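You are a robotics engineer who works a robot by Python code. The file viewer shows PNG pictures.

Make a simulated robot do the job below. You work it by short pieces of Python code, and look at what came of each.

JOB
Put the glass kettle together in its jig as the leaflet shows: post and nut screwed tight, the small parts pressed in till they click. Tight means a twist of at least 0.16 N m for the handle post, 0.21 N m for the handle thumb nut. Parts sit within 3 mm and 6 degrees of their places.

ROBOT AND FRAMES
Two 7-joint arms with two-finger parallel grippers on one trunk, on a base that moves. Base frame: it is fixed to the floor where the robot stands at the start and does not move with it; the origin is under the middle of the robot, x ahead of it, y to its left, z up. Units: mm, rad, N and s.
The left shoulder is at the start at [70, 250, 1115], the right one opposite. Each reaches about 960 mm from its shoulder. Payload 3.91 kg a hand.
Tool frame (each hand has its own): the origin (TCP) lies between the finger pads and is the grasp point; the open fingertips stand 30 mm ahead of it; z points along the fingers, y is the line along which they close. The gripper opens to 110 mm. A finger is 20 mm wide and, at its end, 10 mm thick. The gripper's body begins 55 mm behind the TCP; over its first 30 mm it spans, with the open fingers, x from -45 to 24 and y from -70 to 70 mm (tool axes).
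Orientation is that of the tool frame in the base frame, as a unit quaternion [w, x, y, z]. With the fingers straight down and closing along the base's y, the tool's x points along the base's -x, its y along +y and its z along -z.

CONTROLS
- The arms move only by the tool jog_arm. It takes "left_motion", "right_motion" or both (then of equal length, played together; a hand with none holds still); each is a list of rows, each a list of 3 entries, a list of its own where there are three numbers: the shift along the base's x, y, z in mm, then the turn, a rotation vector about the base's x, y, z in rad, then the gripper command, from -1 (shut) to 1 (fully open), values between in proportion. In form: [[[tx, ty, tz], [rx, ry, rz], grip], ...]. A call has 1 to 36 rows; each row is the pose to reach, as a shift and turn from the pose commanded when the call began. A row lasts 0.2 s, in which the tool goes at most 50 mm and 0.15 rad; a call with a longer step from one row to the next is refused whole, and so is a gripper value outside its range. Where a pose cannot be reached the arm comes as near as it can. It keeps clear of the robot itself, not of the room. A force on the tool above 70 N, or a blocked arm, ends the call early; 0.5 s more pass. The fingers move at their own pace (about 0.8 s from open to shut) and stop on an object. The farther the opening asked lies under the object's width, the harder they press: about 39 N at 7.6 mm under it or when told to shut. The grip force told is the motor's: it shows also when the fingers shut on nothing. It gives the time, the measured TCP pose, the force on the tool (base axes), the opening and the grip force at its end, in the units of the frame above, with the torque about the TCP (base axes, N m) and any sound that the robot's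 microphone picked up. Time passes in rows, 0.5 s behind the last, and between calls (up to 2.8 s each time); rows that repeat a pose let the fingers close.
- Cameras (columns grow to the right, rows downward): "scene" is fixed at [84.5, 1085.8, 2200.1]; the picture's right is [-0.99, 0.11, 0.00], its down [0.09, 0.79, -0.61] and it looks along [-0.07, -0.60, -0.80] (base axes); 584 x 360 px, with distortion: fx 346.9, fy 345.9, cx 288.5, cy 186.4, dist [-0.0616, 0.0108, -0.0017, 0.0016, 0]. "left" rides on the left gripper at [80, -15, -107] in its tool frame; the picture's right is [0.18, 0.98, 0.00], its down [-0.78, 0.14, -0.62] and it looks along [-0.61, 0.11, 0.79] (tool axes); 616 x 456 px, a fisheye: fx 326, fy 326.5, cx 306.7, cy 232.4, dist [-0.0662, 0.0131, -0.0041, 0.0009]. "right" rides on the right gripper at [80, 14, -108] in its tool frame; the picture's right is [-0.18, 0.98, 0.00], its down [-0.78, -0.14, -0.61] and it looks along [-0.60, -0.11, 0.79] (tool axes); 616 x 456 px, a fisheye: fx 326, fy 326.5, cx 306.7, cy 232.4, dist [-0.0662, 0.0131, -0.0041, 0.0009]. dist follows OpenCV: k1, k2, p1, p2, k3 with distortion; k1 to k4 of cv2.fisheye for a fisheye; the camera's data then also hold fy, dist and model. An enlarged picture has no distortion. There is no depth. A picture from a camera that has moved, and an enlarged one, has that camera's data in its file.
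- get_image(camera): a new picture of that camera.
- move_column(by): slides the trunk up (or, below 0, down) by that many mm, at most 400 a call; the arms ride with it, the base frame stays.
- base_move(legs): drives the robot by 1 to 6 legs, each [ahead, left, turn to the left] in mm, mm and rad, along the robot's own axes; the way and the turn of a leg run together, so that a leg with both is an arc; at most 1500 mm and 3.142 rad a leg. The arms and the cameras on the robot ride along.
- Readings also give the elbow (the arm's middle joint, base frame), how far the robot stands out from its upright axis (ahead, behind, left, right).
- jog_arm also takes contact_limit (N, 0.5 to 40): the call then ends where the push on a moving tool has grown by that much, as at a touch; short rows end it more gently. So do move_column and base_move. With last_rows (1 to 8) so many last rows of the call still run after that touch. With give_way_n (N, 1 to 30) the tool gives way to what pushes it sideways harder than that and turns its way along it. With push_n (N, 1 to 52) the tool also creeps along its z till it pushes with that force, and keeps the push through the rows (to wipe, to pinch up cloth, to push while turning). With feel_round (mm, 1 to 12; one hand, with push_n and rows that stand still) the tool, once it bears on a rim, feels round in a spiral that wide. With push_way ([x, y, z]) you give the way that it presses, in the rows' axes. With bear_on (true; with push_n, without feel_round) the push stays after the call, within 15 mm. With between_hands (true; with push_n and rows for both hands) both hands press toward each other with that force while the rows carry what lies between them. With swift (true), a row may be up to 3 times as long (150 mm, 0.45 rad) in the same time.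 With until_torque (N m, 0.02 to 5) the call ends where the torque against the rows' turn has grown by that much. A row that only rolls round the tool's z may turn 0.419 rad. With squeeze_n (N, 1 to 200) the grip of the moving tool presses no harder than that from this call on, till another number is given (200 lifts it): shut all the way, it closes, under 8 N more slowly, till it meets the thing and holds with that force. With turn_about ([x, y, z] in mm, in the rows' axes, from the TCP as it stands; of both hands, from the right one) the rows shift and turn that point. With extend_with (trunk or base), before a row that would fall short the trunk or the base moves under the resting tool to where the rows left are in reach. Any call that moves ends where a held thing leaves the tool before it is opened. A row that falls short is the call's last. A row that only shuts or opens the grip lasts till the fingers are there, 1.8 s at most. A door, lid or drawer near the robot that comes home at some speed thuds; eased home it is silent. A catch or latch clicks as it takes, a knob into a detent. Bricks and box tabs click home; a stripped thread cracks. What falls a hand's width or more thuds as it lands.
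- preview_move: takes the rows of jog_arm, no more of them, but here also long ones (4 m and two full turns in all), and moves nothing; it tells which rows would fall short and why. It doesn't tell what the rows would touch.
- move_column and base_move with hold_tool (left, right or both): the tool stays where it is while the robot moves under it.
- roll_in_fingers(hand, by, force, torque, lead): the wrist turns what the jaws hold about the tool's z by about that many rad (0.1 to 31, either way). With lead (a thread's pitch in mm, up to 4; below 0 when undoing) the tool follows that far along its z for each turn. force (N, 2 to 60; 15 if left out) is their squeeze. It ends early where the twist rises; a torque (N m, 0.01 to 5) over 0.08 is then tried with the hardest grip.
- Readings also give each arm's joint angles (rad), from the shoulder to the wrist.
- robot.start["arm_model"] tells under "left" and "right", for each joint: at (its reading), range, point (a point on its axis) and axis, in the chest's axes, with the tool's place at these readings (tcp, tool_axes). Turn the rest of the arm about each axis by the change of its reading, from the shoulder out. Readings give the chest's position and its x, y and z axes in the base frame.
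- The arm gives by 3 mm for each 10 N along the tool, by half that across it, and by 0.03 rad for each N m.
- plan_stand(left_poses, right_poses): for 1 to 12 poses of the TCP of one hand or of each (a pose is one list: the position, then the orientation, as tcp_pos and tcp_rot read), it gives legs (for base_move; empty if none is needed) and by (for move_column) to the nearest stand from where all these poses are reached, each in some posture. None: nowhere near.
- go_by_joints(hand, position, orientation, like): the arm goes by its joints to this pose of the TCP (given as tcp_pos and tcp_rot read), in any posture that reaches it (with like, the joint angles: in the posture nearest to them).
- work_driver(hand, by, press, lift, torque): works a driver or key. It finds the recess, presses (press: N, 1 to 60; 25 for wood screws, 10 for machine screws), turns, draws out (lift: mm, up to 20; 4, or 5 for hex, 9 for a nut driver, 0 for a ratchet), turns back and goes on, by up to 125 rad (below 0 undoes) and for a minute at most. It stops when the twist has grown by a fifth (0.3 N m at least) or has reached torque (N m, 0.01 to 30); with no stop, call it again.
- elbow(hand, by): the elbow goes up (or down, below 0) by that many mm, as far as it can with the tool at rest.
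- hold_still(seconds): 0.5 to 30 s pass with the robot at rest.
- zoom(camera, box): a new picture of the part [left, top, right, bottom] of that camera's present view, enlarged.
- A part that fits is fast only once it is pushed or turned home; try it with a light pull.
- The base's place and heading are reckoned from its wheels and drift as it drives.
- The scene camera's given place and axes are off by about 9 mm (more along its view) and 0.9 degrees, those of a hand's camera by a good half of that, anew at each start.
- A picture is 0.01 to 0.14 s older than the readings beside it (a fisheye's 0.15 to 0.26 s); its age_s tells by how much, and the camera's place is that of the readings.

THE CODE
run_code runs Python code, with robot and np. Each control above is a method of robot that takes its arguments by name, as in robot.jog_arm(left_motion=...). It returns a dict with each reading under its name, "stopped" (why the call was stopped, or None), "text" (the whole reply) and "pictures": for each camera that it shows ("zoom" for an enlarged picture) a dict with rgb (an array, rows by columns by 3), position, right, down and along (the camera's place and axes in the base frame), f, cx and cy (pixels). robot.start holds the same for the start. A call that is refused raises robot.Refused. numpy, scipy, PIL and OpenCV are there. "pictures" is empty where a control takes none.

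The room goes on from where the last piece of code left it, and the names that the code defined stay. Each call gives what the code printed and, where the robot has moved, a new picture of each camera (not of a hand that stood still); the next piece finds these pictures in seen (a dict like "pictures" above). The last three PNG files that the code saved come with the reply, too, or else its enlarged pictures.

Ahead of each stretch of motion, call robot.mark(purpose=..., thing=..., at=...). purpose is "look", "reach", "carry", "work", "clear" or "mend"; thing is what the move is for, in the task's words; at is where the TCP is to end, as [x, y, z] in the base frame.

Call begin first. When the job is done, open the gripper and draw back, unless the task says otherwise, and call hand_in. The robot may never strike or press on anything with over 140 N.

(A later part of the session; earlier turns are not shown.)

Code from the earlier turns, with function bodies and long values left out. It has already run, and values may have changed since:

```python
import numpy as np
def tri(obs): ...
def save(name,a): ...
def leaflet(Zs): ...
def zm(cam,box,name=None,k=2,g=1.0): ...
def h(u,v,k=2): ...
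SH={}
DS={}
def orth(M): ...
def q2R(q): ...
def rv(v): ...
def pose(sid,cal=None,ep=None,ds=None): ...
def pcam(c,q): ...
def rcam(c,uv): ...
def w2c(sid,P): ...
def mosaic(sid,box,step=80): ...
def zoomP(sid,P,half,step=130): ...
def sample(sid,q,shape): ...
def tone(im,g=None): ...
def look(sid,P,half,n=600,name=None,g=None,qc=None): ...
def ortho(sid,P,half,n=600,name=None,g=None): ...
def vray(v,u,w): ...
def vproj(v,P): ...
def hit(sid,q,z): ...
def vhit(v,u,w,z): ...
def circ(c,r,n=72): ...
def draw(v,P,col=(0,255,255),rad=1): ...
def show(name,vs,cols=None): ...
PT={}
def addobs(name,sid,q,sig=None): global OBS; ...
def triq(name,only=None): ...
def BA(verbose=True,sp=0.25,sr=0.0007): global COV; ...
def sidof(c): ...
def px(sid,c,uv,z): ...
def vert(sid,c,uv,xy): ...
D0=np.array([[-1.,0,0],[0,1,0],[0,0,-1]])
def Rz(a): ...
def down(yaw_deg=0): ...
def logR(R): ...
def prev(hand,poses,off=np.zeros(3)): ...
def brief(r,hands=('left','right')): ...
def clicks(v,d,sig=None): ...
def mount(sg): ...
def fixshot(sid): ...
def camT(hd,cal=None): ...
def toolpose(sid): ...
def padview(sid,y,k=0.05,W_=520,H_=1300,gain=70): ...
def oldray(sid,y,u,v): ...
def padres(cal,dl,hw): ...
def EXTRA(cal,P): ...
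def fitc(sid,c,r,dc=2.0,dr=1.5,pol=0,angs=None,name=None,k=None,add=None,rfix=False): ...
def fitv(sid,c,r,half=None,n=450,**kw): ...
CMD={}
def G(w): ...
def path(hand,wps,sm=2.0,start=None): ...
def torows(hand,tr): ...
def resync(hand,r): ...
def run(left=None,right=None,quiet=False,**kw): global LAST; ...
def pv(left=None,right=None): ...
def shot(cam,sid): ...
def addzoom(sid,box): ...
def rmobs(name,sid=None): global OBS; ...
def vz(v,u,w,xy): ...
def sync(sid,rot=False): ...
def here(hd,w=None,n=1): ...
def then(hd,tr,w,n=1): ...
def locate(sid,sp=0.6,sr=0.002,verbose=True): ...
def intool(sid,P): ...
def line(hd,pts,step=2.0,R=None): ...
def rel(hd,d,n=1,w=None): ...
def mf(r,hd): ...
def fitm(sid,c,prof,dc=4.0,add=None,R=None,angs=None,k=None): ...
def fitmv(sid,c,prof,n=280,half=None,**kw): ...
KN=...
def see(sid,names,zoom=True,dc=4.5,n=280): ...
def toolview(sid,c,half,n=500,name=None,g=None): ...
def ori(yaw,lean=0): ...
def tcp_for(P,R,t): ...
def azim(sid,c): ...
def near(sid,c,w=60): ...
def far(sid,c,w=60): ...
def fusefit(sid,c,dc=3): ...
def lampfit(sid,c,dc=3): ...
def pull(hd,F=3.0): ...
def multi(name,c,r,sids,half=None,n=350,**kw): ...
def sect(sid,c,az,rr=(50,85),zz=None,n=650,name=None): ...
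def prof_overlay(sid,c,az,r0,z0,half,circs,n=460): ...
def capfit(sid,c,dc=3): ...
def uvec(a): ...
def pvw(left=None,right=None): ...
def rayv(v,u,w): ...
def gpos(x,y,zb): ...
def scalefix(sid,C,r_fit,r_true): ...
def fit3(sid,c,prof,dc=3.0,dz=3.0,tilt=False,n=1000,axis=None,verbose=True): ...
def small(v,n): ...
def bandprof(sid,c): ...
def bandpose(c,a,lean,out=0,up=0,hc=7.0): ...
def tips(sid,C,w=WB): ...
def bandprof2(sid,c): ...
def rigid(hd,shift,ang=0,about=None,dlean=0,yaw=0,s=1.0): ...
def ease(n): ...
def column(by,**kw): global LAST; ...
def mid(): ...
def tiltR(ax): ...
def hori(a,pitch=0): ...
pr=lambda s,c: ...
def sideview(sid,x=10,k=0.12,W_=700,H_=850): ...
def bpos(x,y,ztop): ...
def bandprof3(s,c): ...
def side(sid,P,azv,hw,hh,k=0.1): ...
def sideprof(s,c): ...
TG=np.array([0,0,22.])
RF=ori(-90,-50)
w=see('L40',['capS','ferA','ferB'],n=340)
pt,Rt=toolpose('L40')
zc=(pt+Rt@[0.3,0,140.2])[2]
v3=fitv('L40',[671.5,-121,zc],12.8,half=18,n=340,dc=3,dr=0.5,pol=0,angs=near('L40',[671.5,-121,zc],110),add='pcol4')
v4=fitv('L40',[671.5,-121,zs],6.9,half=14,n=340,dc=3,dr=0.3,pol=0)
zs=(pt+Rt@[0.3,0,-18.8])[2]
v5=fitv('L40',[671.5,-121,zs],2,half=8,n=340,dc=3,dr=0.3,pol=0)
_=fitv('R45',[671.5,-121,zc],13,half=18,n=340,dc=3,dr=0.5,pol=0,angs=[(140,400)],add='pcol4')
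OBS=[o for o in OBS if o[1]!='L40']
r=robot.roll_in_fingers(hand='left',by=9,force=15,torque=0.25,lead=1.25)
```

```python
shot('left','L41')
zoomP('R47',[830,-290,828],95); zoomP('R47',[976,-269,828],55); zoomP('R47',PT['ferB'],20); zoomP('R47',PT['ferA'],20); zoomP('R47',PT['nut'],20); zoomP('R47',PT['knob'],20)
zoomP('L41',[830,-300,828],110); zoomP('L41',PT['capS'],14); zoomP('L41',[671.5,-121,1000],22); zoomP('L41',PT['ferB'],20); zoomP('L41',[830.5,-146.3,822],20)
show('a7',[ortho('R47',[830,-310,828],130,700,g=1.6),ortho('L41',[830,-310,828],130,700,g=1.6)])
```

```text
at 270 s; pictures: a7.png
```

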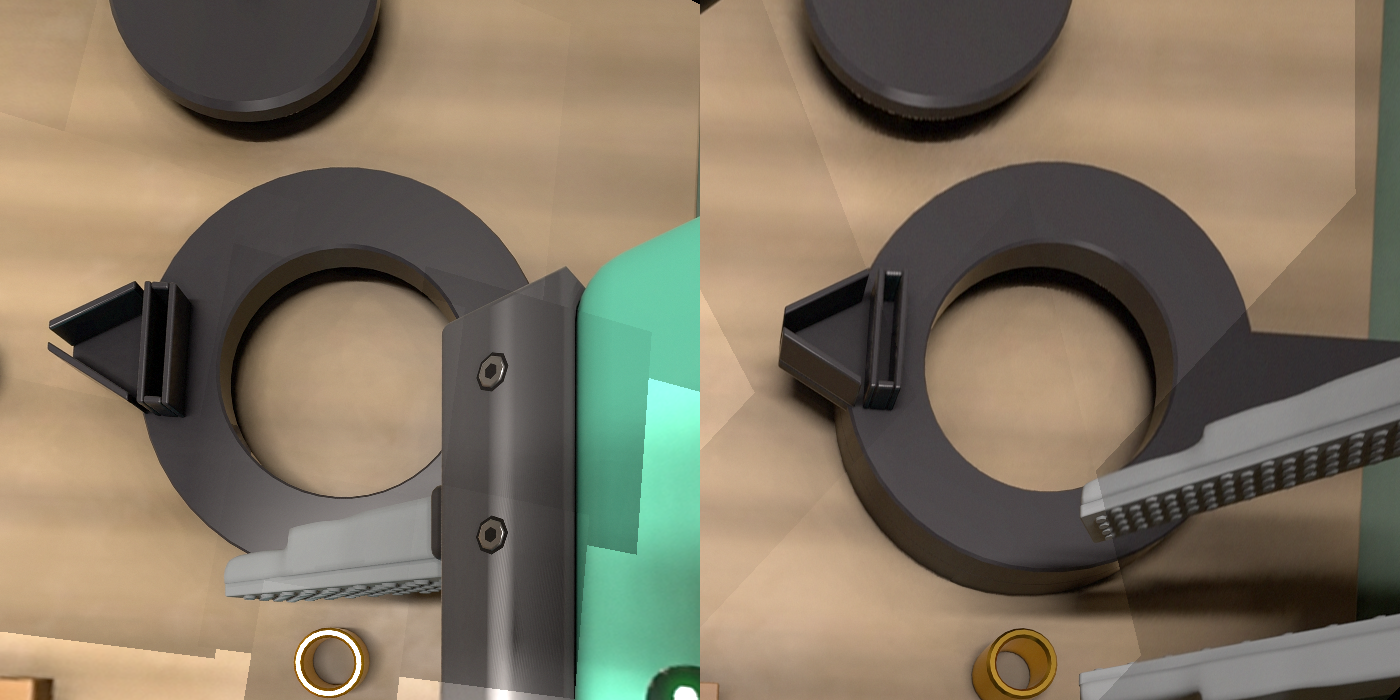

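```python
print(sync('R47'))
print(CMD['left']['p'],np.degrees(logR(CMD['left']['R']@D0.T)))
CMD['left']['g']=G(28)
p0=CMD['left']['p'].copy(); RL=ori(36)
robot.mark(purpose="reach",thing="wooden grip (left) and lower brass ferrule (right)",at=[713.6,-318.3,845])
ll=path('left',[(p0+[0,0,66],None,30,16),([760,-96,1050],RL,44,40),([834.8,-76,975],RL,44,35),([834.8,-76,920],RL,44,14)])
rr=path('right',[(tcp_for([713.6,-301.4,860],RF,TG),RF,36,8),(tcp_for([713.6,-301.4,831],RF,TG),RF,36,6)])
if pv(left=ll,right=rr):
    r=run(left=ll,right=rr); print(r['right_joint angles'],r['right_elbow'],r['left_joint angles'],r['left_elbow'],r['chest position'])
    shot('right','R48'); shot('left','L42')
    zoomP('L42',PT['grip'],25); zoomP('R48',PT['ferB'],25)
    show('a7',[look('L42',PT['grip'],40,700),look('R48',PT['ferB'],40,700)])
```

```text
[-2.14  0.51  0.78]
[ 672.9 -121.   992.5] [ 0.23291251 -0.23291251 36.21789538]
preview 16 rows: every row is in reach
left rows 16 meas-cmd [-1.2 -0.9  0.2] [-0.0007 -0.0044  0.    ]
right rows 16 meas-cmd [ 1.3 -1.   0.8] [ 0.0021 -0.0007 -0.0019]
t=273.3 stopped=None
 left p=[833.6 -76.9 920.2] F=[ 0.9 -0.6 -0.6] M=[-0.03 -0.03 -0.03] w=43.3 gf=0.0
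 right p=[ 714.9 -319.3  845.9] F=[0.5 1.  0.3] M=[0.01 0.01 0.04] w=36.1 gf=0.0
  >> left joints allow a turn about the tool's z of: [1.571, -4.363] | right joints allow a turn about the tool's z of: [4.363, -1.571]
[0.417, 0.949, -0.489, 1.646, -1.297, 1.34, -1.314] [354.7, -571.6, 965.3] [1.484, 0.038, -1.607, 1.131, -1.641, 1.494, -1.414] [642.0, 241.0, 1139.8] [177.8, -3.2, 1175.6]
at 273 s; pictures: scene, right, left, a7.png
```

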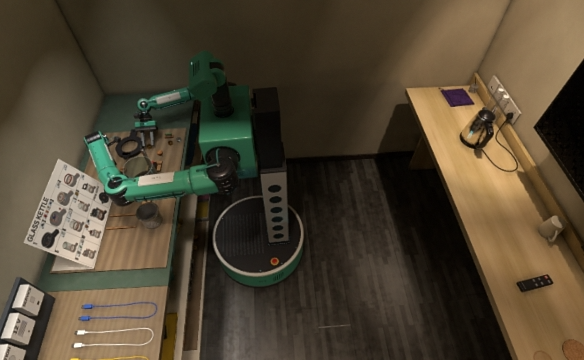

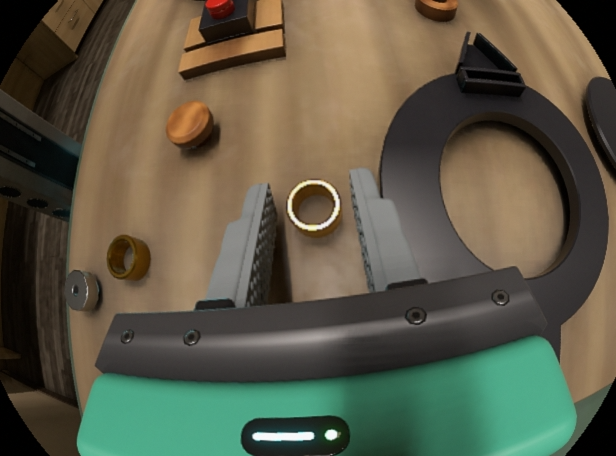

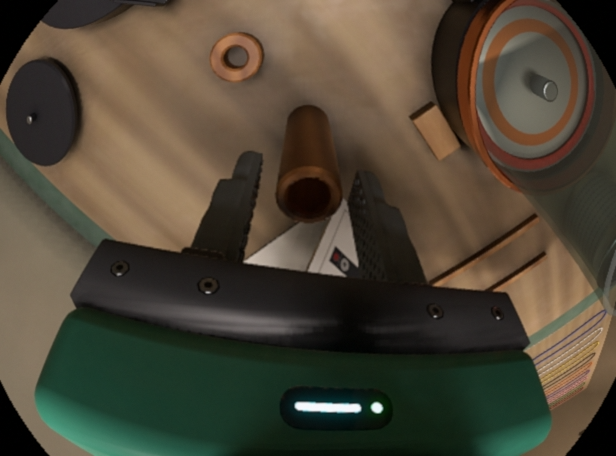

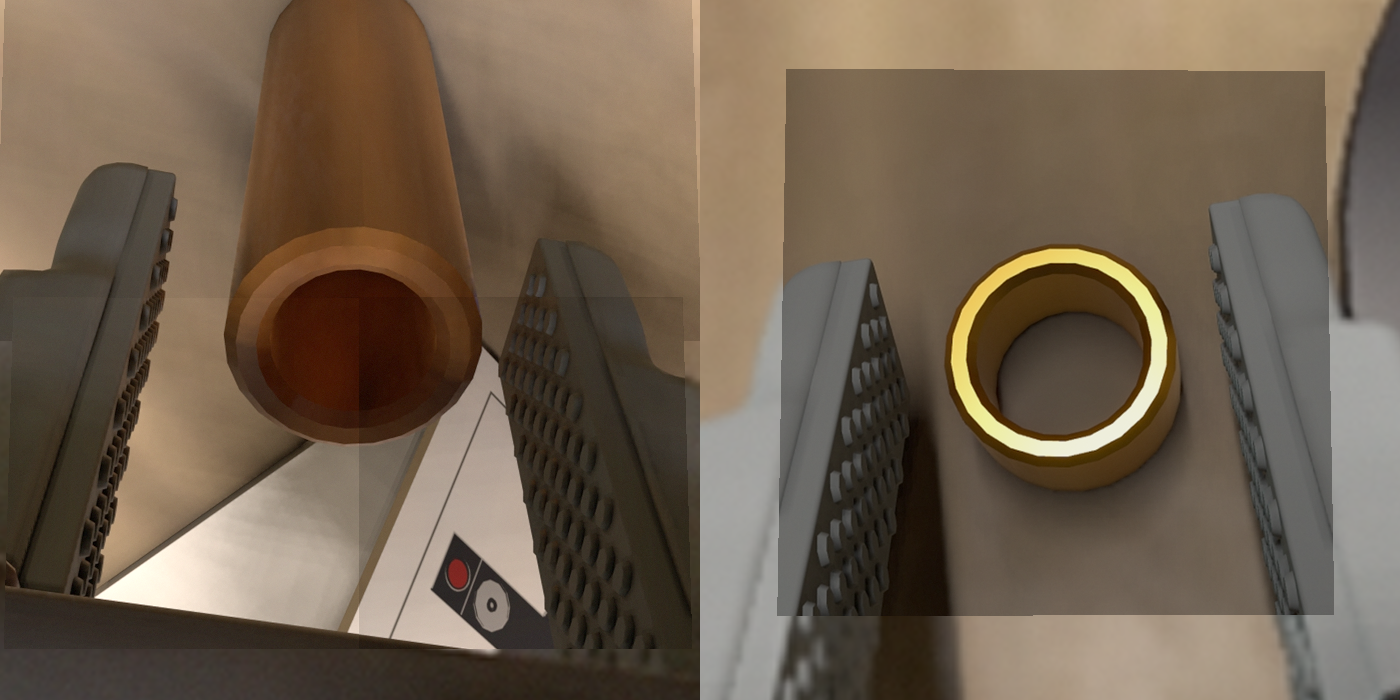

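```python
for k in('ferA','nut','knob'): zoomP('R48',PT[k],20)
w=see('R48',['ferA','ferB'],n=340,dc=3)
w.append(fitmv('R48',PT['capS'],KN['capS'],n=340)); print(w[-1]['C']-PT['capS'])
a=fitv('R48',w[1]['C'],12.5,n=340,dc=0.6,dr=0.6,pol=-1); b=fitv('R48',w[1]['C'],10.7,n=340,dc=0.6,dr=0.6,pol=1)
a2=fitv('R42',PT['ferB'],12.5,n=340,dc=0.6,dr=0.6,pol=-1); b2=fitv('R42',PT['ferB'],10.7,n=340,dc=0.6,dr=0.6,pol=1)
print(toolpose('R48')[0], intool('R48',a['C']))
g1=fitv('L42',PT['grip'],14.3,n=340,dc=3,dr=1.2,pol=0,angs=far('L42',PT['grip'],90))
g2=fit3('L42',PT['grip'],[(12.6,0,0),(10.6,0,0),(9.3,-1.3,0,far('L42',PT['grip'],80))],dc=3,dz=3); g2=small(g2,340)
show('a6',w+[a,b,a2,g1,g2],4)
```

```text
ferA [ 0.37 -0.21  0.  ]  ferB [ 0.91 -0.16  0.  ]
[ 0.24211622 -2.51704172  0.        ]
R48 [ 714.46 -301.5   824.59] r 12.43
R48 [ 714.45 -301.49  824.59] r 10.63
R42 [ 713.69 -301.24  824.59] r 12.42
R42 [ 713.68 -301.23  824.59] r 10.58
[ 714.52870762 -319.50377406  845.52897283] [-4.55530055 -0.1304325  27.23881326]
L42 [833.47 -75.73 906.97] r 13.36
L42 C [832.6  -76.68 909.81] d [-1.2  -0.78  2.84] axis  score 0.120
at 273 s; pictures: a6.png
```

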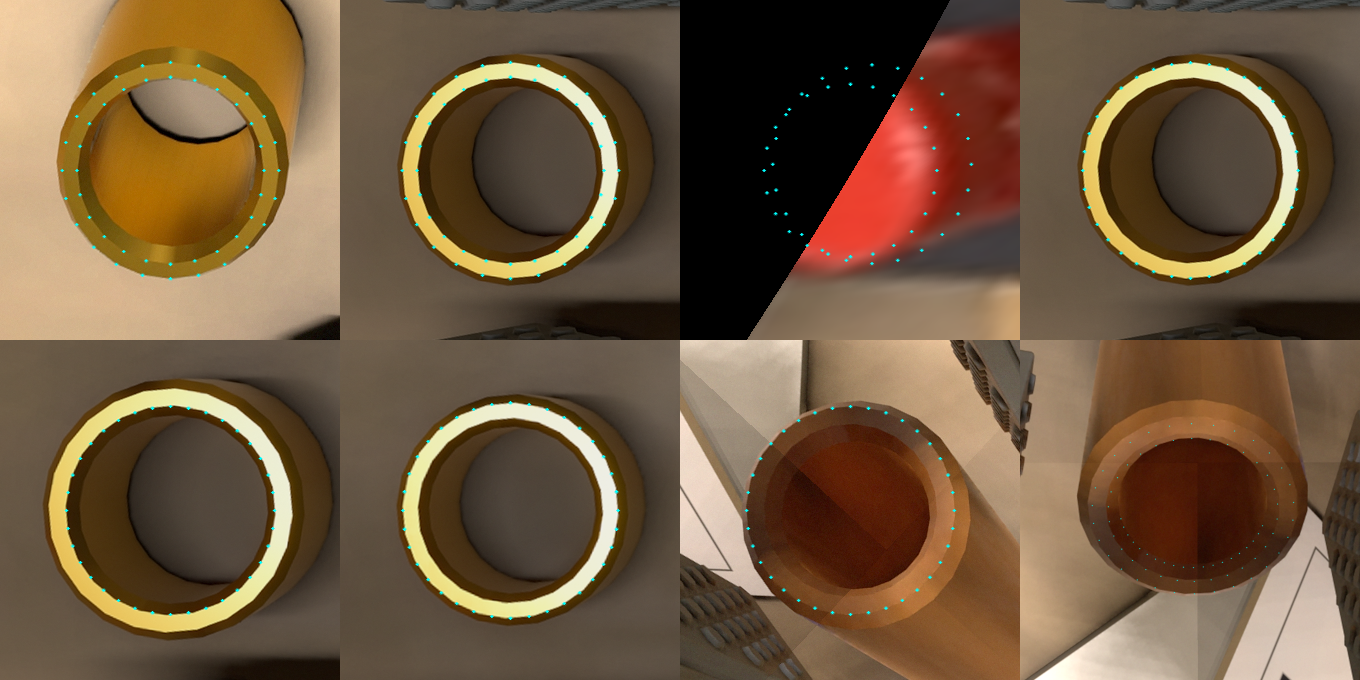

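```python
print(sync('R48'),sync('L42'))
p0=CMD['right']['p'].copy(); pl=CMD['left']['p'].copy()
rr=line('right',[p0+[0,1.1,-6.0]],2.0); ll=line('left',[pl+[0,0.9,-2.0]],0.8)
r=run(right=rr,left=ll,contact_limit=6)
if not r['stopped']:
    r=run(right=here('right',0),left=here('left',0))
    shot('right','R49'); zoomP('R49',PT['ferB'],20); shot('left','L43'); zoomP('L43',PT['grip'],22)
    a=fitv('R49',[714.4,-301.5,824.6],12.43,n=340,dc=2.5,dr=0.4,pol=-1); print(toolpose('R49')[0],intool('R49',a['C']))
    g1=fitv('L43',PT['grip'],13,n=340,dc=3,dr=0.6,pol=0)
    show('a6',[a,g1,look('R49',PT['ferB'],30,340),look('L43',PT['grip'],30,340)])
```

```text
[ 0.93 -1.25  0.39] [-1.08 -0.8   0.12]
left rows 4 meas-cmd [ 0.6 -0.8  0.2] [-0.0007 -0.0044  0.    ]
right rows 4 meas-cmd [1.3 0.7 0.1] [ 0.0021 -0.0007 -0.0019]
t=274.5 stopped=None
 left p=[834.3 -76.7 918.3] F=[ 0.2 -0.2  0.4] M=[-0.02  0.02  0.02] w=43.3 gf=0.1
 right p=[ 715.8 -317.7  839.6] F=[0.7 0.1 0.3] M=[-0.04  0.01  0.03] w=36.1 gf=0.1
  >> left joints allow a turn about the tool's z of: [1.571, -4.363] | right joints allow a turn about the tool's z of: [4.363, -1.571]
left rows 1 meas-cmd [ 1.4 -0.5  0.5] [ 0.0012 -0.0038  0.    ]
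right rows 1 meas-cmd [ 1.4  0.9 -0.2] [ 0.0047 -0.0007 -0.0019]
t=275.3 stopped=None
 left p=[835.1 -76.4 918.6] F=[-0.1 -1.   1.2] M=[ 0.04 -0.02  0.  ] w=28.2 gf=38.9
 right p=[ 715.9 -317.5  839.3] F=[0.3 0.1 0. ] M=[-0.03 -0.01  0.  ] w=25.6 gf=38.8
  >> left joints allow a turn about the tool's z of: [1.571, -4.363] | right joints allow a turn about the tool's z of: [4.363, -1.571]
R49 [ 714.6  -301.51  824.6 ] r 12.39
[ 714.51818593 -317.23884694  838.57085369] [-0.63315114  0.07399711 21.02976595]
L43 [835.68 -74.91 906.97] r 13.56
at 275 s; pictures: scene, right, left, a6.png
```

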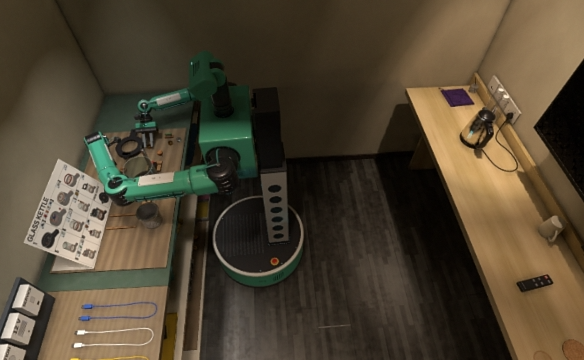

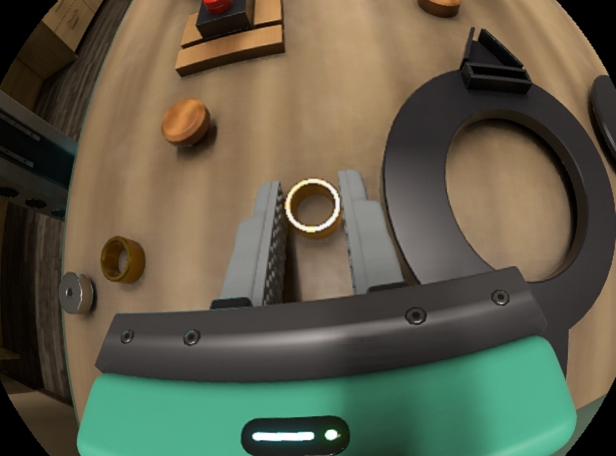

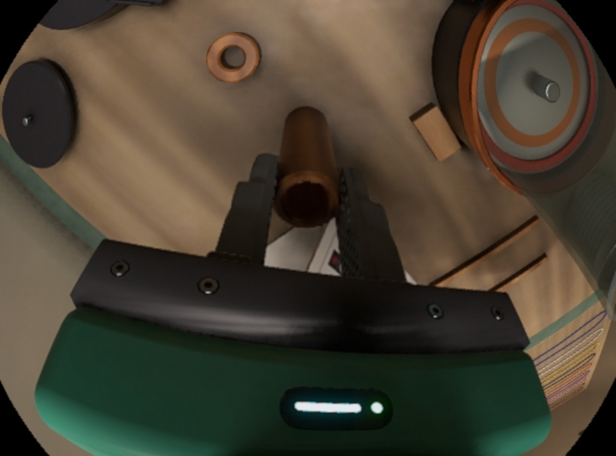

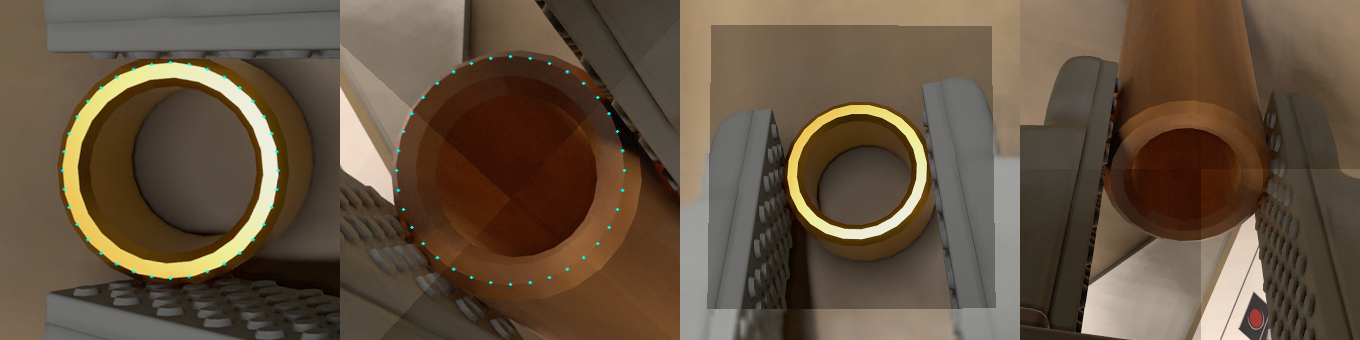

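```python
FT=intool('R49',a['C']); print(sync('R49'))
POST=np.array([671.4,-121.2])
tgt=tcp_for([*POST,1031],RF,FT)
robot.mark(purpose="carry",thing="lower brass ferrule",at=list(np.round(tgt,1)))
p0=CMD['right']['p'].copy()
rr=path('right',[(p0+[0,0,30],None,None,18),(tgt+[3,-45,6],None,None,42),(tgt,None,None,16)])
if pv(right=rr):
    r=run(right=rr); print(r['right_joint angles'],r['right_elbow'],r['chest position'])
    shot('right','R50'); zoomP('R50',[*POST,1020],25); zoomP('R50',[*POST,850],30); zoomP('R50',PT['capS'],14)
    show('a7',[look('R50',[*POST,1015],30,700),look('R50',[*POST,900],110,700)])
```

```text
[-0.01  1.16 -0.96]
preview 13 rows: every row is in reach
right rows 13 meas-cmd [1.  0.  0.9] [ 0.0021 -0.0007 -0.0019]
t=278.2 stopped=None
 right p=[ 672.3 -136.9 1045.9] F=[-0.1 -0.6  0.2] M=[ 0.    0.01 -0.01] w=25.6 gf=39.4
  >> right joints allow a turn about the tool's z of: [3.665, -2.443]
[0.799, 0.798, -0.604, 2.079, -1.414, 1.36, -0.555] [462.3, -531.0, 987.9] [178.2, -2.3, 1176.2]
at 278 s; pictures: scene, right, a7.png
```

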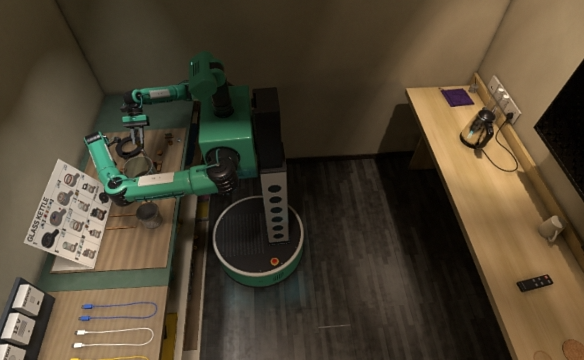

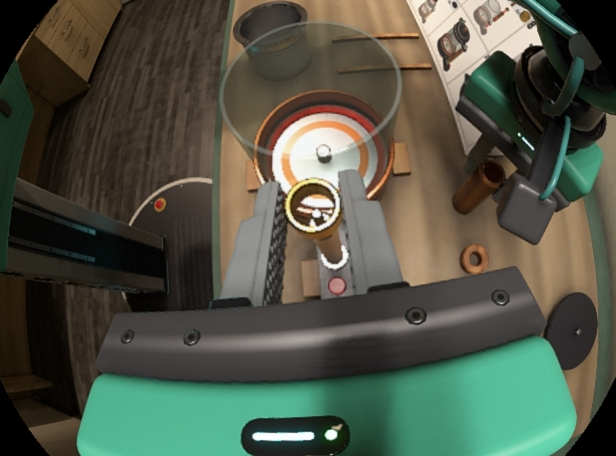

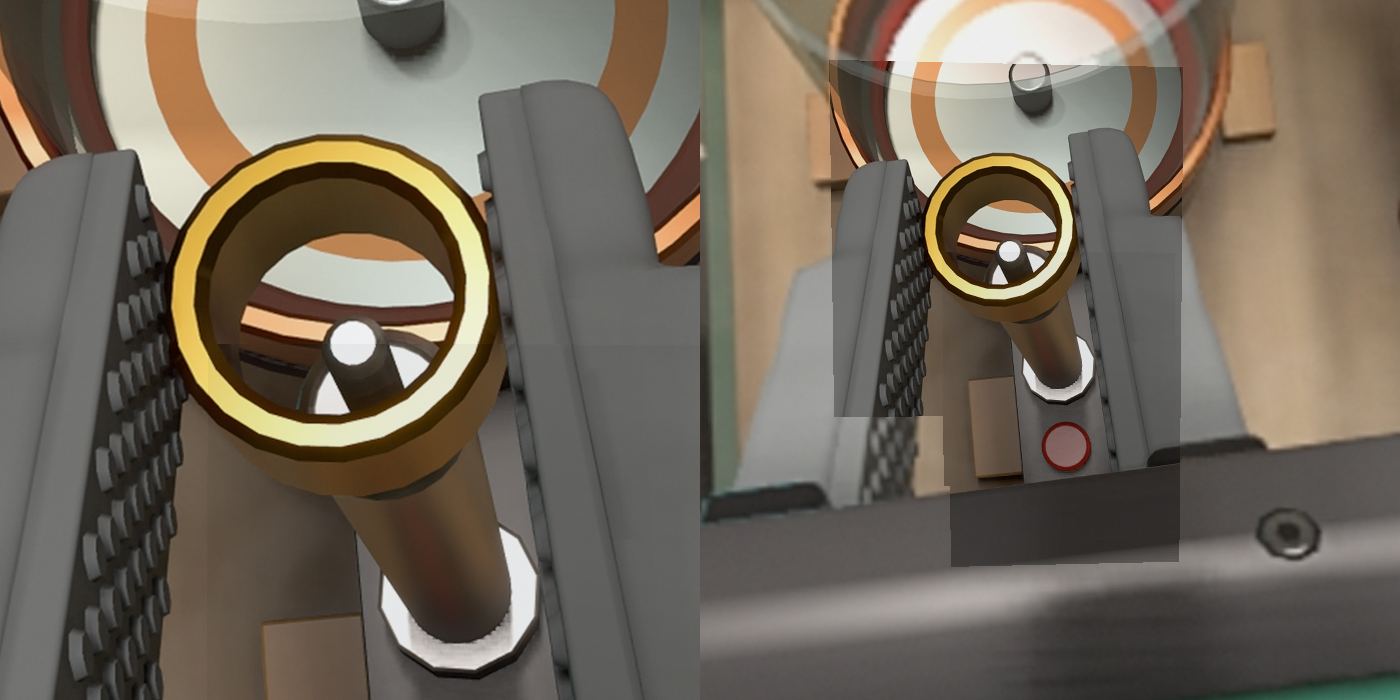

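```python
pt,Rt=toolpose('R50'); Ftop=pt+Rt@FT; print(pt,Ftop)
a=fitv('R50',Ftop,12.43,n=340,dc=2,dr=0.3,pol=-1); print(intool('R50',a['C']))
b=fitv('R50',[*POST,1010],2.0,half=7,n=340,dc=3,dr=0.3,pol=-1)
c=fitv('R50',[*POST,850.3],13.1,half=18,n=340,dc=3,dr=0.5,pol=-1,angs=near('R50',[*POST,850],110))
d=fitmv('R50',PT['capS'],KN['capS'],n=340); print(d['C']-PT['capS'])
e=fitv('R50',a['C']-[0,0,14.4],9.4,n=340,dc=1.5,dr=0.4,pol=0,angs=far('R50',a['C'],70))
show('a6',[a,b,c,d,e],3)
print(pose('R50')[0])
```

```text
[ 671.54950487 -136.61050091 1045.2723384 ] [ 671.6484494  -120.83152992 1031.35574053]
R50 [ 671.65 -120.82 1031.36] r 12.40
[-0.62516645  0.08023264 21.03939277]
R50 [ 671.29 -119.13 1010.  ] r 2.04
R50 [ 671.18 -118.99  850.3 ] r 13.10
[-0.0632922   2.05868933  0.        ]
R50 [ 671.65 -120.89 1016.96] r 9.58
[ 684.11313099 -165.77753422 1171.82012416]
at 278 s; pictures: a6.png
```

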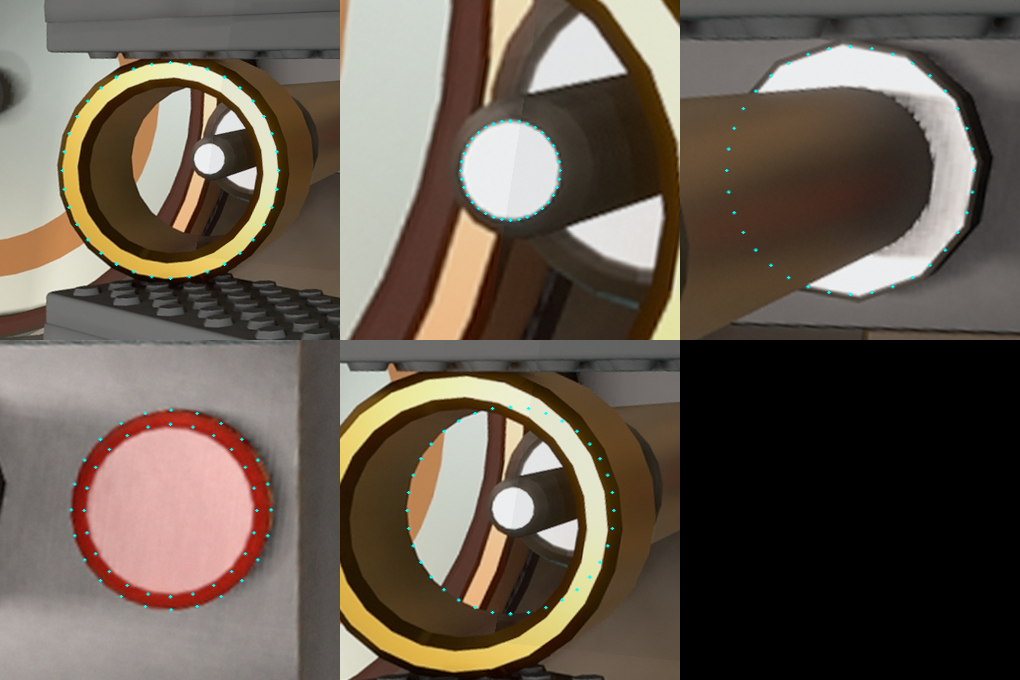

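```python
def fermeas(sid,showit=True):
    shot('right',sid); pt,Rt=toolpose(sid); Ft=pt+Rt@FT
    zoomP(sid,Ft,20); zoomP(sid,[*POST,1010],8); zoomP(sid,[*POST,850],20); zoomP(sid,PT['capS'],14)
    a=fitv(sid,Ft,12.43,n=340,dc=2,dr=0.3,pol=-1); print('in tool',intool(sid,a['C']).round(2))
    b=fitv(sid,[*POST,1010],2.0,half=7,n=340,dc=4,dr=0.4,pol=-1)
    c=fitv(sid,[*POST,850.3],13.1,half=18,n=340,dc=3,dr=0.5,pol=-1,angs=near(sid,[*POST,850],100))
    d=fitmv(sid,PT['capS'],KN['capS'],n=340); print('cap',(d['C']-PT['capS']).round(2))
    show('a6',[a,b,c,d]); return a,b,c,d
p0=CMD['right']['p'].copy(); d=np.array([-0.4,1.6,0])
rr=line('right',[p0+d+[0,0,-8],p0+d+[0,0,-27]],4.5)
r=run(right=rr,contact_limit=5)
_=fermeas('R51')
```

```text
right rows 7 meas-cmd [ 0.2 -0.5  1. ] [0.0027 0.0013 0.0006]
t=280.1 stopped=None
 right p=[ 671.1 -135.8 1019. ] F=[ 0.  -0.3 -0.2] M=[-0.03 -0.01 -0.01] w=25.6 gf=38.5
  >> right joints allow a turn about the tool's z of: [3.665, -2.269]
R51 [ 671.07 -120.43 1004.72] r 12.39
in tool [-0.63  0.08 21.03]
R51 [ 671.96 -121.48 1010.  ] r 2.01
R51 [ 671.78 -121.71  850.3 ] r 12.90
cap [ 0.6  -0.37  0.  ]
at 280 s; pictures: scene, right, a6.png
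```

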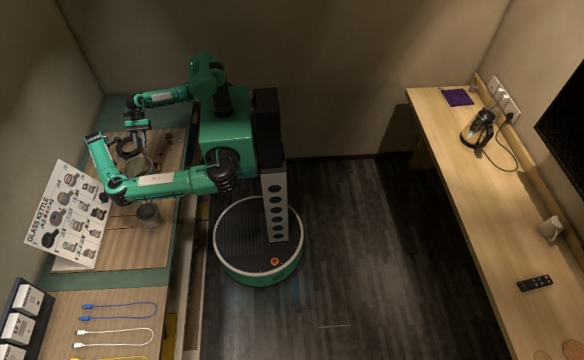

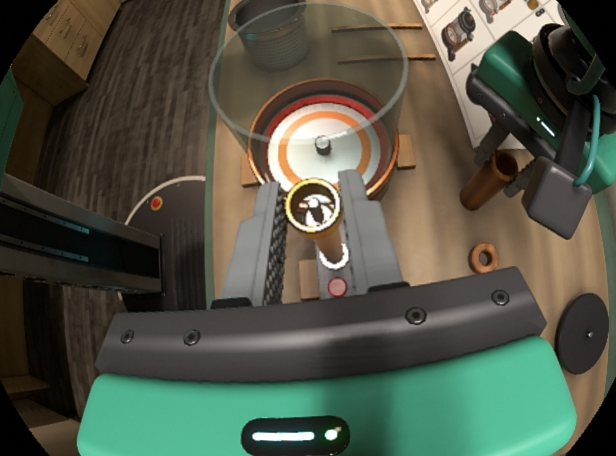

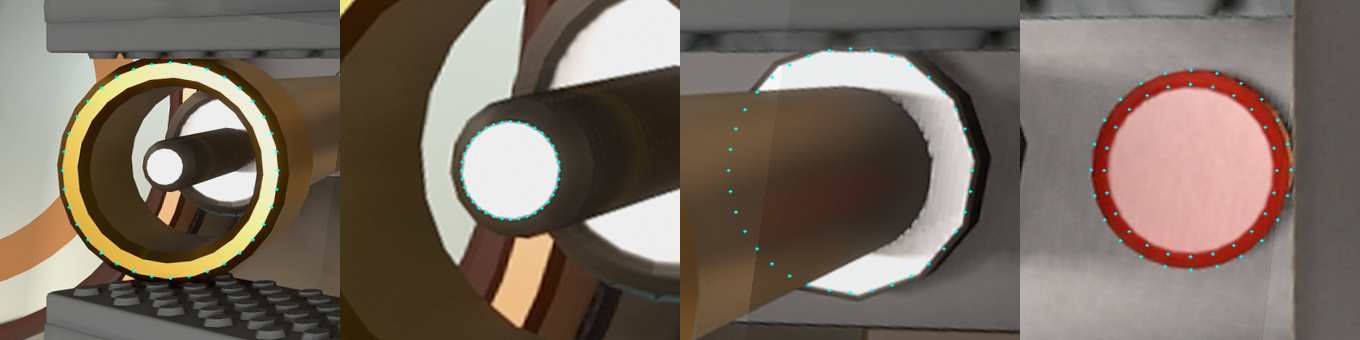

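```python
p0=CMD['right']['p'].copy(); d=np.array([0.6,-0.8,0])
rr=line('right',[p0+d+[0,0,-4],p0+d+[0,0,-70]],4.8)
r=run(right=rr,contact_limit=6); print(r['right_elbow'])
_=fermeas('R52')
```

```text
right rows 15 meas-cmd [ 0.9 -0.9  1.5] [ 0.0047 -0.0007 -0.0019]
t=283.5 stopped=None
 right p=[ 672.4 -137.   949.5] F=[ 0.  -1.5  0.1] M=[-0.02 -0.02 -0.01] w=25.6 gf=39.2
  >> right joints allow a turn about the tool's z of: [3.665, -2.269]
[421.9, -533.4, 954.7]
R52 [ 671.37 -120.93  935.1 ] r 12.39
in tool [-0.63  0.08 21.04]
R52 [ 672.14 -122.48 1010.  ] r 1.93
R52 [ 671.75 -121.88  850.3 ] r 12.84
cap [ 0.65 -0.62  0.  ]
at 284 s; pictures: scene, right, a6.png
```

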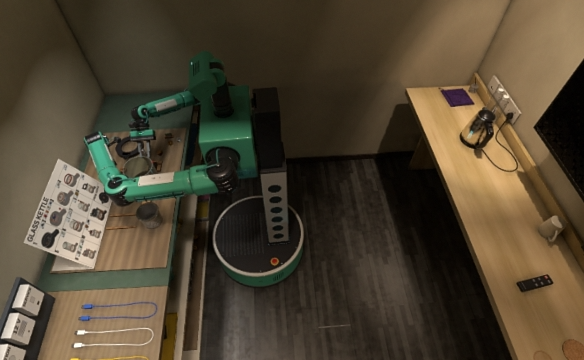

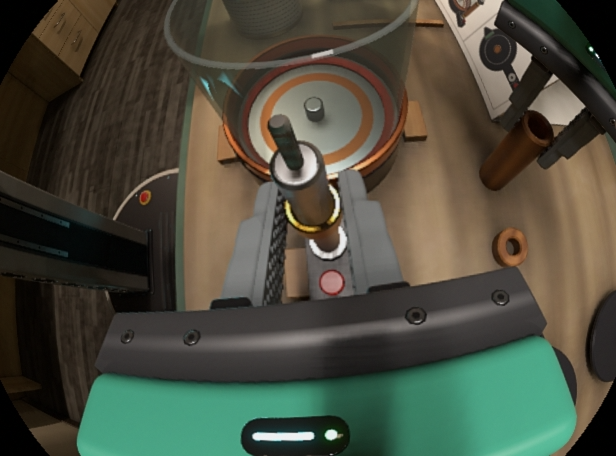

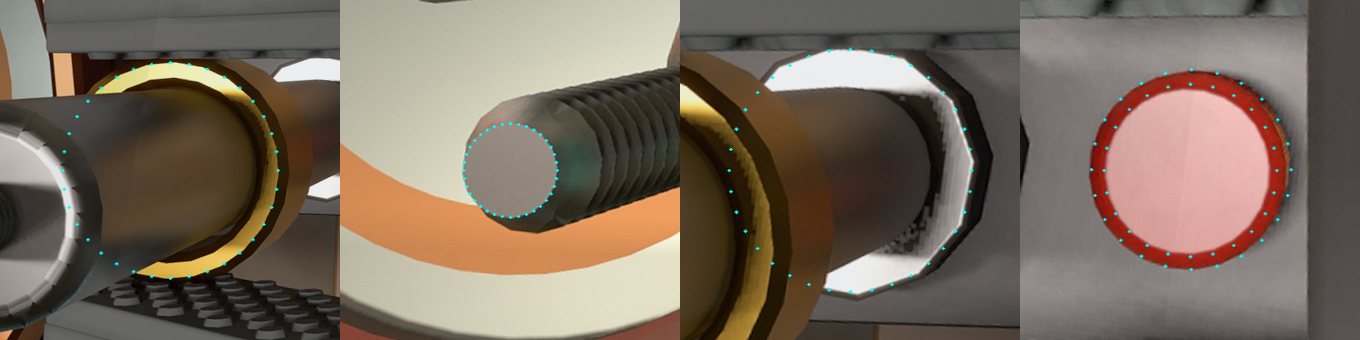

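```python
p0=CMD['right']['p'].copy(); d=np.array([0.2,-0.6,0])
rr=line('right',[p0+d+[0,0,-10],p0+d+[0,0,-64]],4.8); rr+=[(p0+d+[0,0,-z],RF,-1.0) for z in(66,67.5,69,70)]
r=run(right=rr,contact_limit=6); print(r['right_elbow'])
shot('right','R53'); pt,Rt=toolpose('R53'); print(pt+Rt@FT); zoomP('R53',[*POST,858],25)
show('a7',[look('R53',[*POST,860],35,700)])
```

```text
right rows 19 meas-cmd [ 1.1 -0.8  3. ] [ 0.0047 -0.0007 -0.0019]
t=287.5 stopped=None
 right p=[ 672.8 -137.5  881. ] F=[-0.2 -0.2  5.5] M=[0.03 0.01 0.01] w=25.6 gf=39.1
  >> right joints allow a turn about the tool's z of: [3.84, -2.094]
[397.6, -525.5, 934.1]
[ 672.30291019 -120.99893459  867.23495704]
at 288 s; pictures: scene, right, a7.png
```

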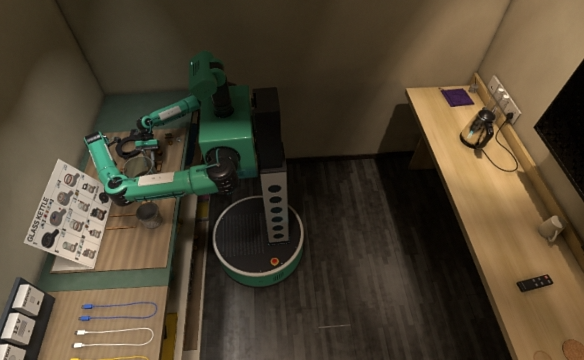

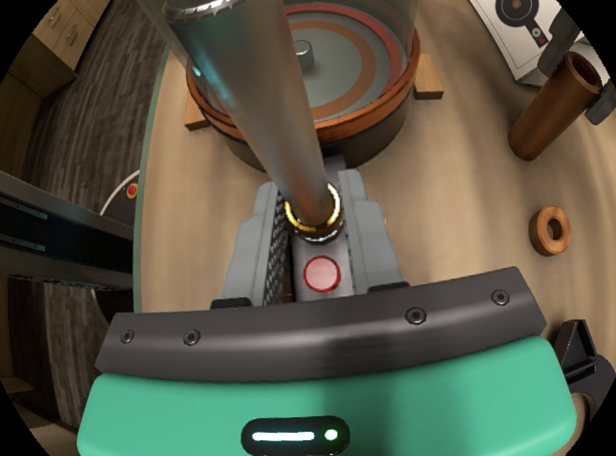

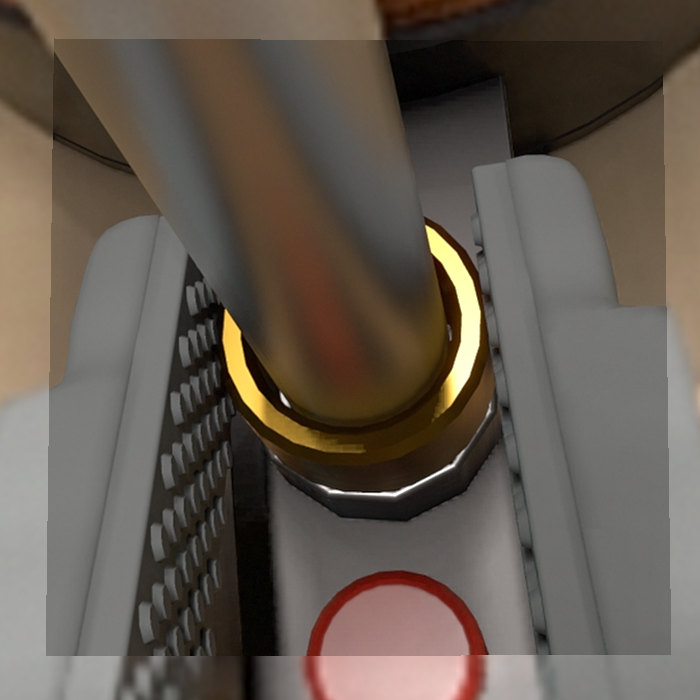

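```python
robot.mark(purpose="clear",thing="lower brass ferrule",at=[672,-175,912])
p0=CMD['right']['p'].copy()
r=run(right=[(p0+[0,0,2],RF,G(36))])
p0=CMD['right']['p'].copy(); RA=ori(-30)
rr=path('right',[(p0-RF[:,2]*45,None,38,18),([615,-290,905],ori(-40,-8),40,42),([597.9,-312.6,875],RA,40,25),([597.9,-312.6,846],RA,40,10)])
pl=CMD['left']['p'].copy()
ll=path('left',[(pl+[0,0,40],None,None,15),([800,-85,1125],None,None,36),([690,-116,1132],None,None,36),([*POST,1126],None,None,12)])
robot.mark(purpose="carry",thing="wooden grip (left); right reaches the upper ferrule",at=[*POST,1126])
if pv(left=ll,right=rr):
    r=run(left=ll,right=rr); print(r['right_joint angles'],r['right_elbow'],r['left_joint angles'],r['left_elbow'],r['chest position'])
    shot('right','R54'); shot('left','L44')
    zoomP('L44',[*POST,1010],25); zoomP('L44',[*POST,1114],20); zoomP('L44',[*POST,860],25); zoomP('L44',PT['capS'],14); zoomP('R54',PT['ferA'],22)
    show('a7',[look('L44',[*POST,1000],50,700),look('R54',PT['ferA'],60,700)])
```

```text
right rows 1 meas-cmd [ 0.1 -0.6  1.3] [ 0.0053 -0.0001 -0.0032]
t=288.2 stopped=None
 right p=[ 671.8 -137.3  881.3] F=[ 0.3 -0.4  0.4] M=[ 0.03 -0.03  0.  ] w=35.5 gf=0.0
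  >> right joints allow a turn about the tool's z of: [3.84, -2.094]
preview 18 rows: every row is in reach
left rows 18 meas-cmd [ 1.3 -2.  -0.1] [ 0.0012 -0.0038  0.    ]
right rows 18 meas-cmd [0.9 0.1 1.6] [ 0.      0.     -0.0003]
t=292.1 stopped=None
 left p=[ 672.7 -123.2 1125.9] F=[ 0.   1.  -0.7] M=[-0.01  0.    0.02] w=28.2 gf=39.0
 right p=[ 598.8 -312.5  847.6] F=[-0.3  0.7  0.3] M=[0.01 0.01 0.  ] w=39.7 gf=0.0
  >> left joints allow a turn about the tool's z of: [1.92, -4.538] | right joints allow a turn about the tool's z of: [4.887, -1.396]
[0.641, 1.114, -0.922, 2.211, -1.998, 1.613, -1.66] [368.6, -602.1, 1034.0] [1.754, 0.035, -1.412, 1.543, -1.395, 1.738, -0.972] [637.5, 241.1, 1252.3] [177.5, -2.8, 1177.0]
at 292 s; pictures: scene, right, left, a7.png
```

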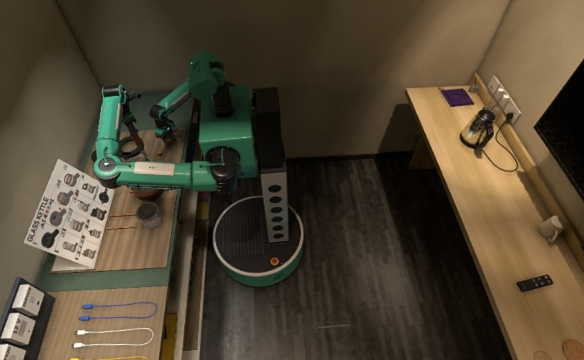

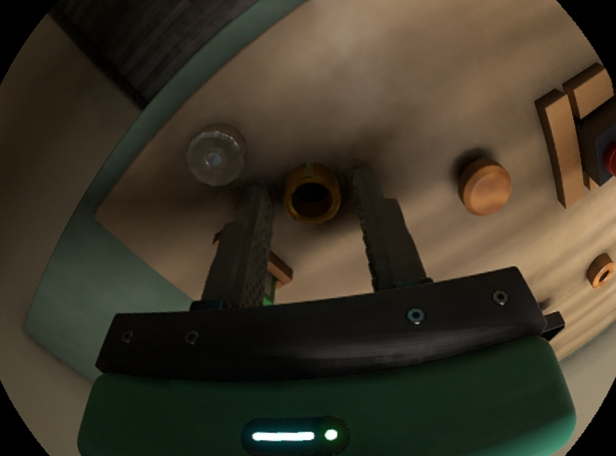

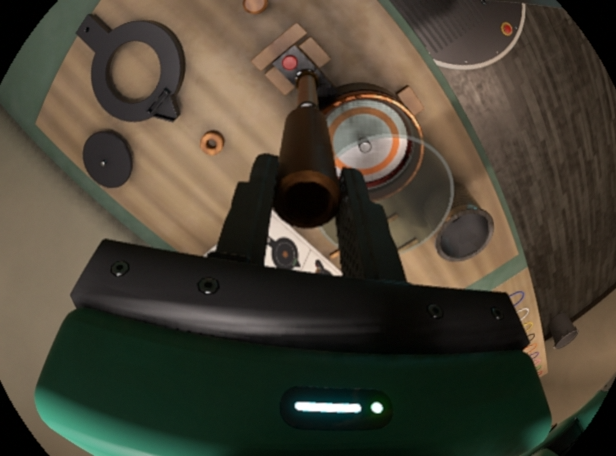

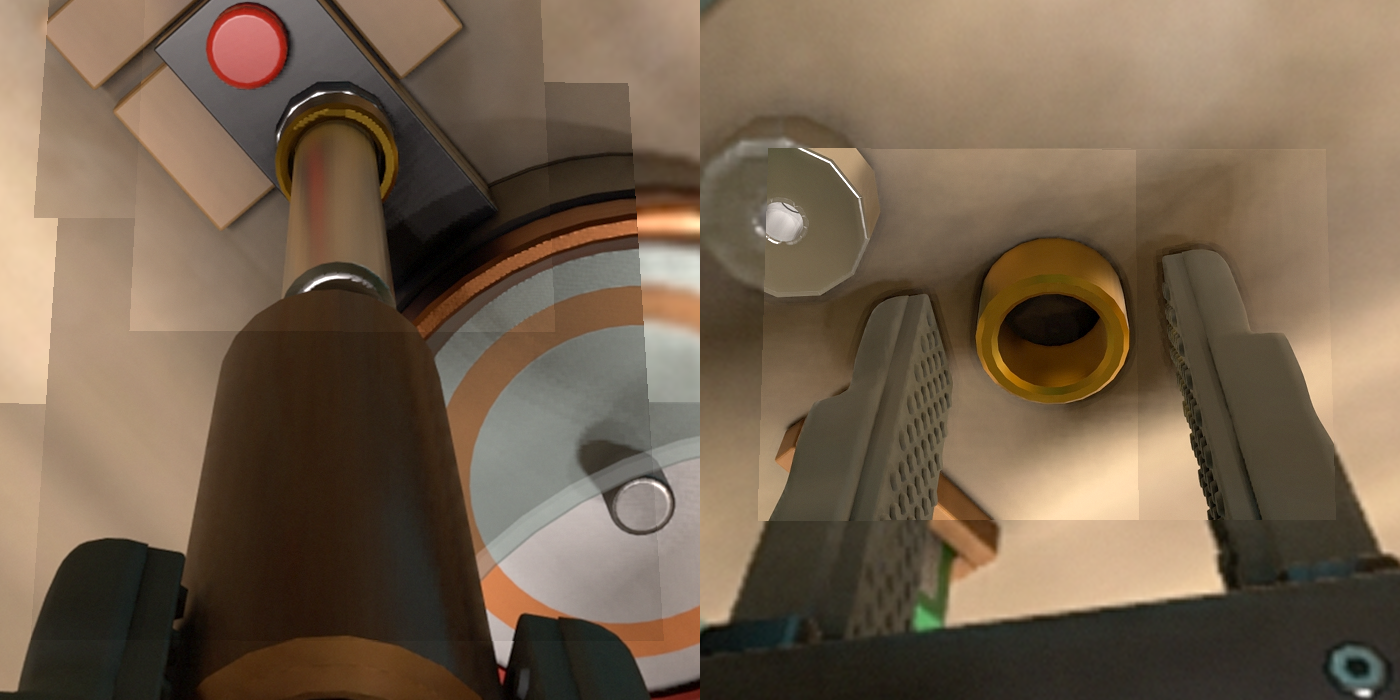

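```python
s='L44'; pt,Rt=toolpose(s); print(pt,logR(Rt@RL.T))
d=fitmv(s,PT['capS'],KN['capS'],n=340); print('cap',(d['C']-PT['capS']).round(2))
c=fitv(s,[*POST,865.9],12.4,half=18,n=340,dc=3.5,dr=0.3,pol=0,angs=near(s,[*POST,850],110))
sh=fitv(s,[*POST,982.3],8.8,half=14,n=340,dc=3.5,dr=0.1,pol=0,angs=near(s,[*POST,850],65),rfix=True)
zt=pt[2]-11.3
g1=fitv(s,[*POST,zt-1.5],14.5,n=340,dc=3,dr=0.6,pol=0,angs=far(s,[*POST,850],80))
g2=fitv(s,[*POST,zt-98.2+1.5],14.5,n=340,dc=3.5,dr=0.6,pol=0,angs=near(s,[*POST,850],70))
print(intool(s,g1['C']),intool(s,g2['C']))
# same in L43 on the board
g3=fitv('L43',[835,-75,810.3],14.5,n=340,dc=3.5,dr=0.6,pol=0,angs=near('L43',[835,-75,810],70)); print(intool('L43',g3['C']))
a=fitv('R54',PT['ferA'],12.43,n=340,dc=3,dr=0.4,pol=0); a2=fitmv('R54',PT['ferA'],[(12.42,0,0),(10.6,0,0),(9.55,-1.1,0,far('R54',PT['ferA'],80))],n=340); print(a2['C'],toolpose('R54')[0],intool('R54',a2['C']))
show('a6',[d,c,sh,g1,g2,g3,a,a2],4)
```

```text
[ 673.15002042 -123.10481178 1125.9549607 ] [ 0.00004562 -0.00012894  0.00090893]
cap [ 1.82 -0.84  0.  ]
L44 [ 671.16 -123.61  865.9 ] r 12.83
L44 [ 673.   -122.02  982.3 ] r 8.80
L44 [ 674.55 -121.09 1113.15] r 14.46
L44 [ 674.09 -122.69 1017.95] r 14.90
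[-2.31740964  0.80754307 12.80027251] [ -0.99189865  -0.21197006 108.00013931]
L43 [835.04 -76.99 810.3 ] r 14.07
[  0.07360151  -0.96340956 107.55579684]
R54 [ 597.21 -310.98  824.38] r 12.71
[ 597.47597515 -311.47221481  824.37853951] [ 597.53292848 -311.77340887  846.19846051] [ 0.15110094  0.19376722 21.82069056]
at 292 s; pictures: a6.png
```

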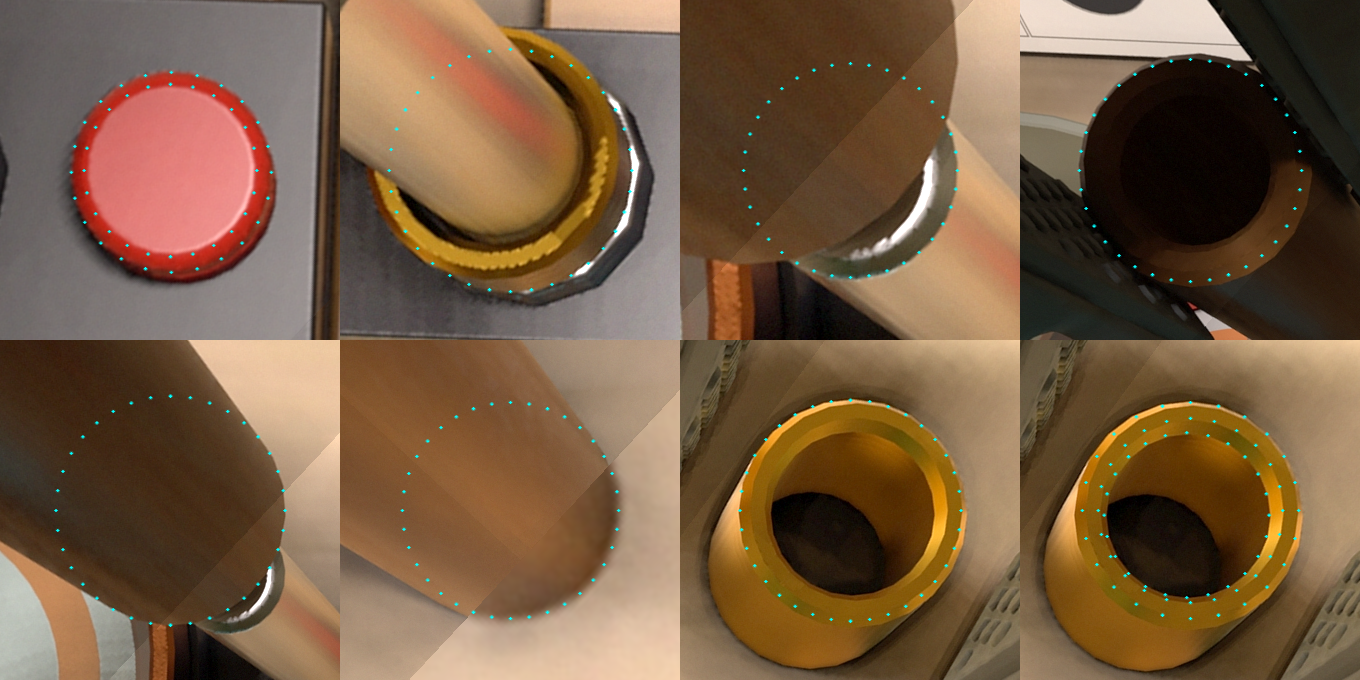

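```python
robot.mark(purpose="carry",thing="wooden grip",at=[*POST,976])
pl=CMD['left']['p'].copy(); d=np.array([-0.8,0.4,0])
ll=line('left',[pl+d+[0,0,-9.6],pl+d+[0,0,-72]],4.8)
p0=CMD['right']['p'].copy()
rr=line('right',[p0+[0,0.2,-3.5]],1.2); rr+=[(rr[-1][0],RA,G(40))]+[(rr[-1][0],RA,-1.0)]
r=run(left=ll,right=rr,contact_limit=6)
shot('left','L45'); zoomP('L45',[*POST,900],40)
show('a7',[look('L45',[*POST,920],50,700)])
```

```text
left rows 17 meas-cmd [ 0.5 -0.8 -0.7] [ 0.0012 -0.0038  0.    ]
right rows 17 meas-cmd [ 0.3  0.3 -0.5] [ 0.0019 -0.0005 -0.0003]
t=295.9 stopped=None
 left p=[ 671.1 -121.6 1053.3] F=[ 0.  -0.7 -0.7] M=[ 0.02 -0.02  0.02] w=28.2 gf=38.5
 right p=[ 598.2 -312.1  842. ] F=[ 0.1 -0.1 -0.1] M=[-0.03 -0.04 -0.01] w=25.3 gf=38.8
  >> left joints allow a turn about the tool's z of: [1.92, -4.014] | right joints allow a turn about the tool's z of: [4.887, -1.396]
at 296 s; pictures: scene, right, left, a7.png
```

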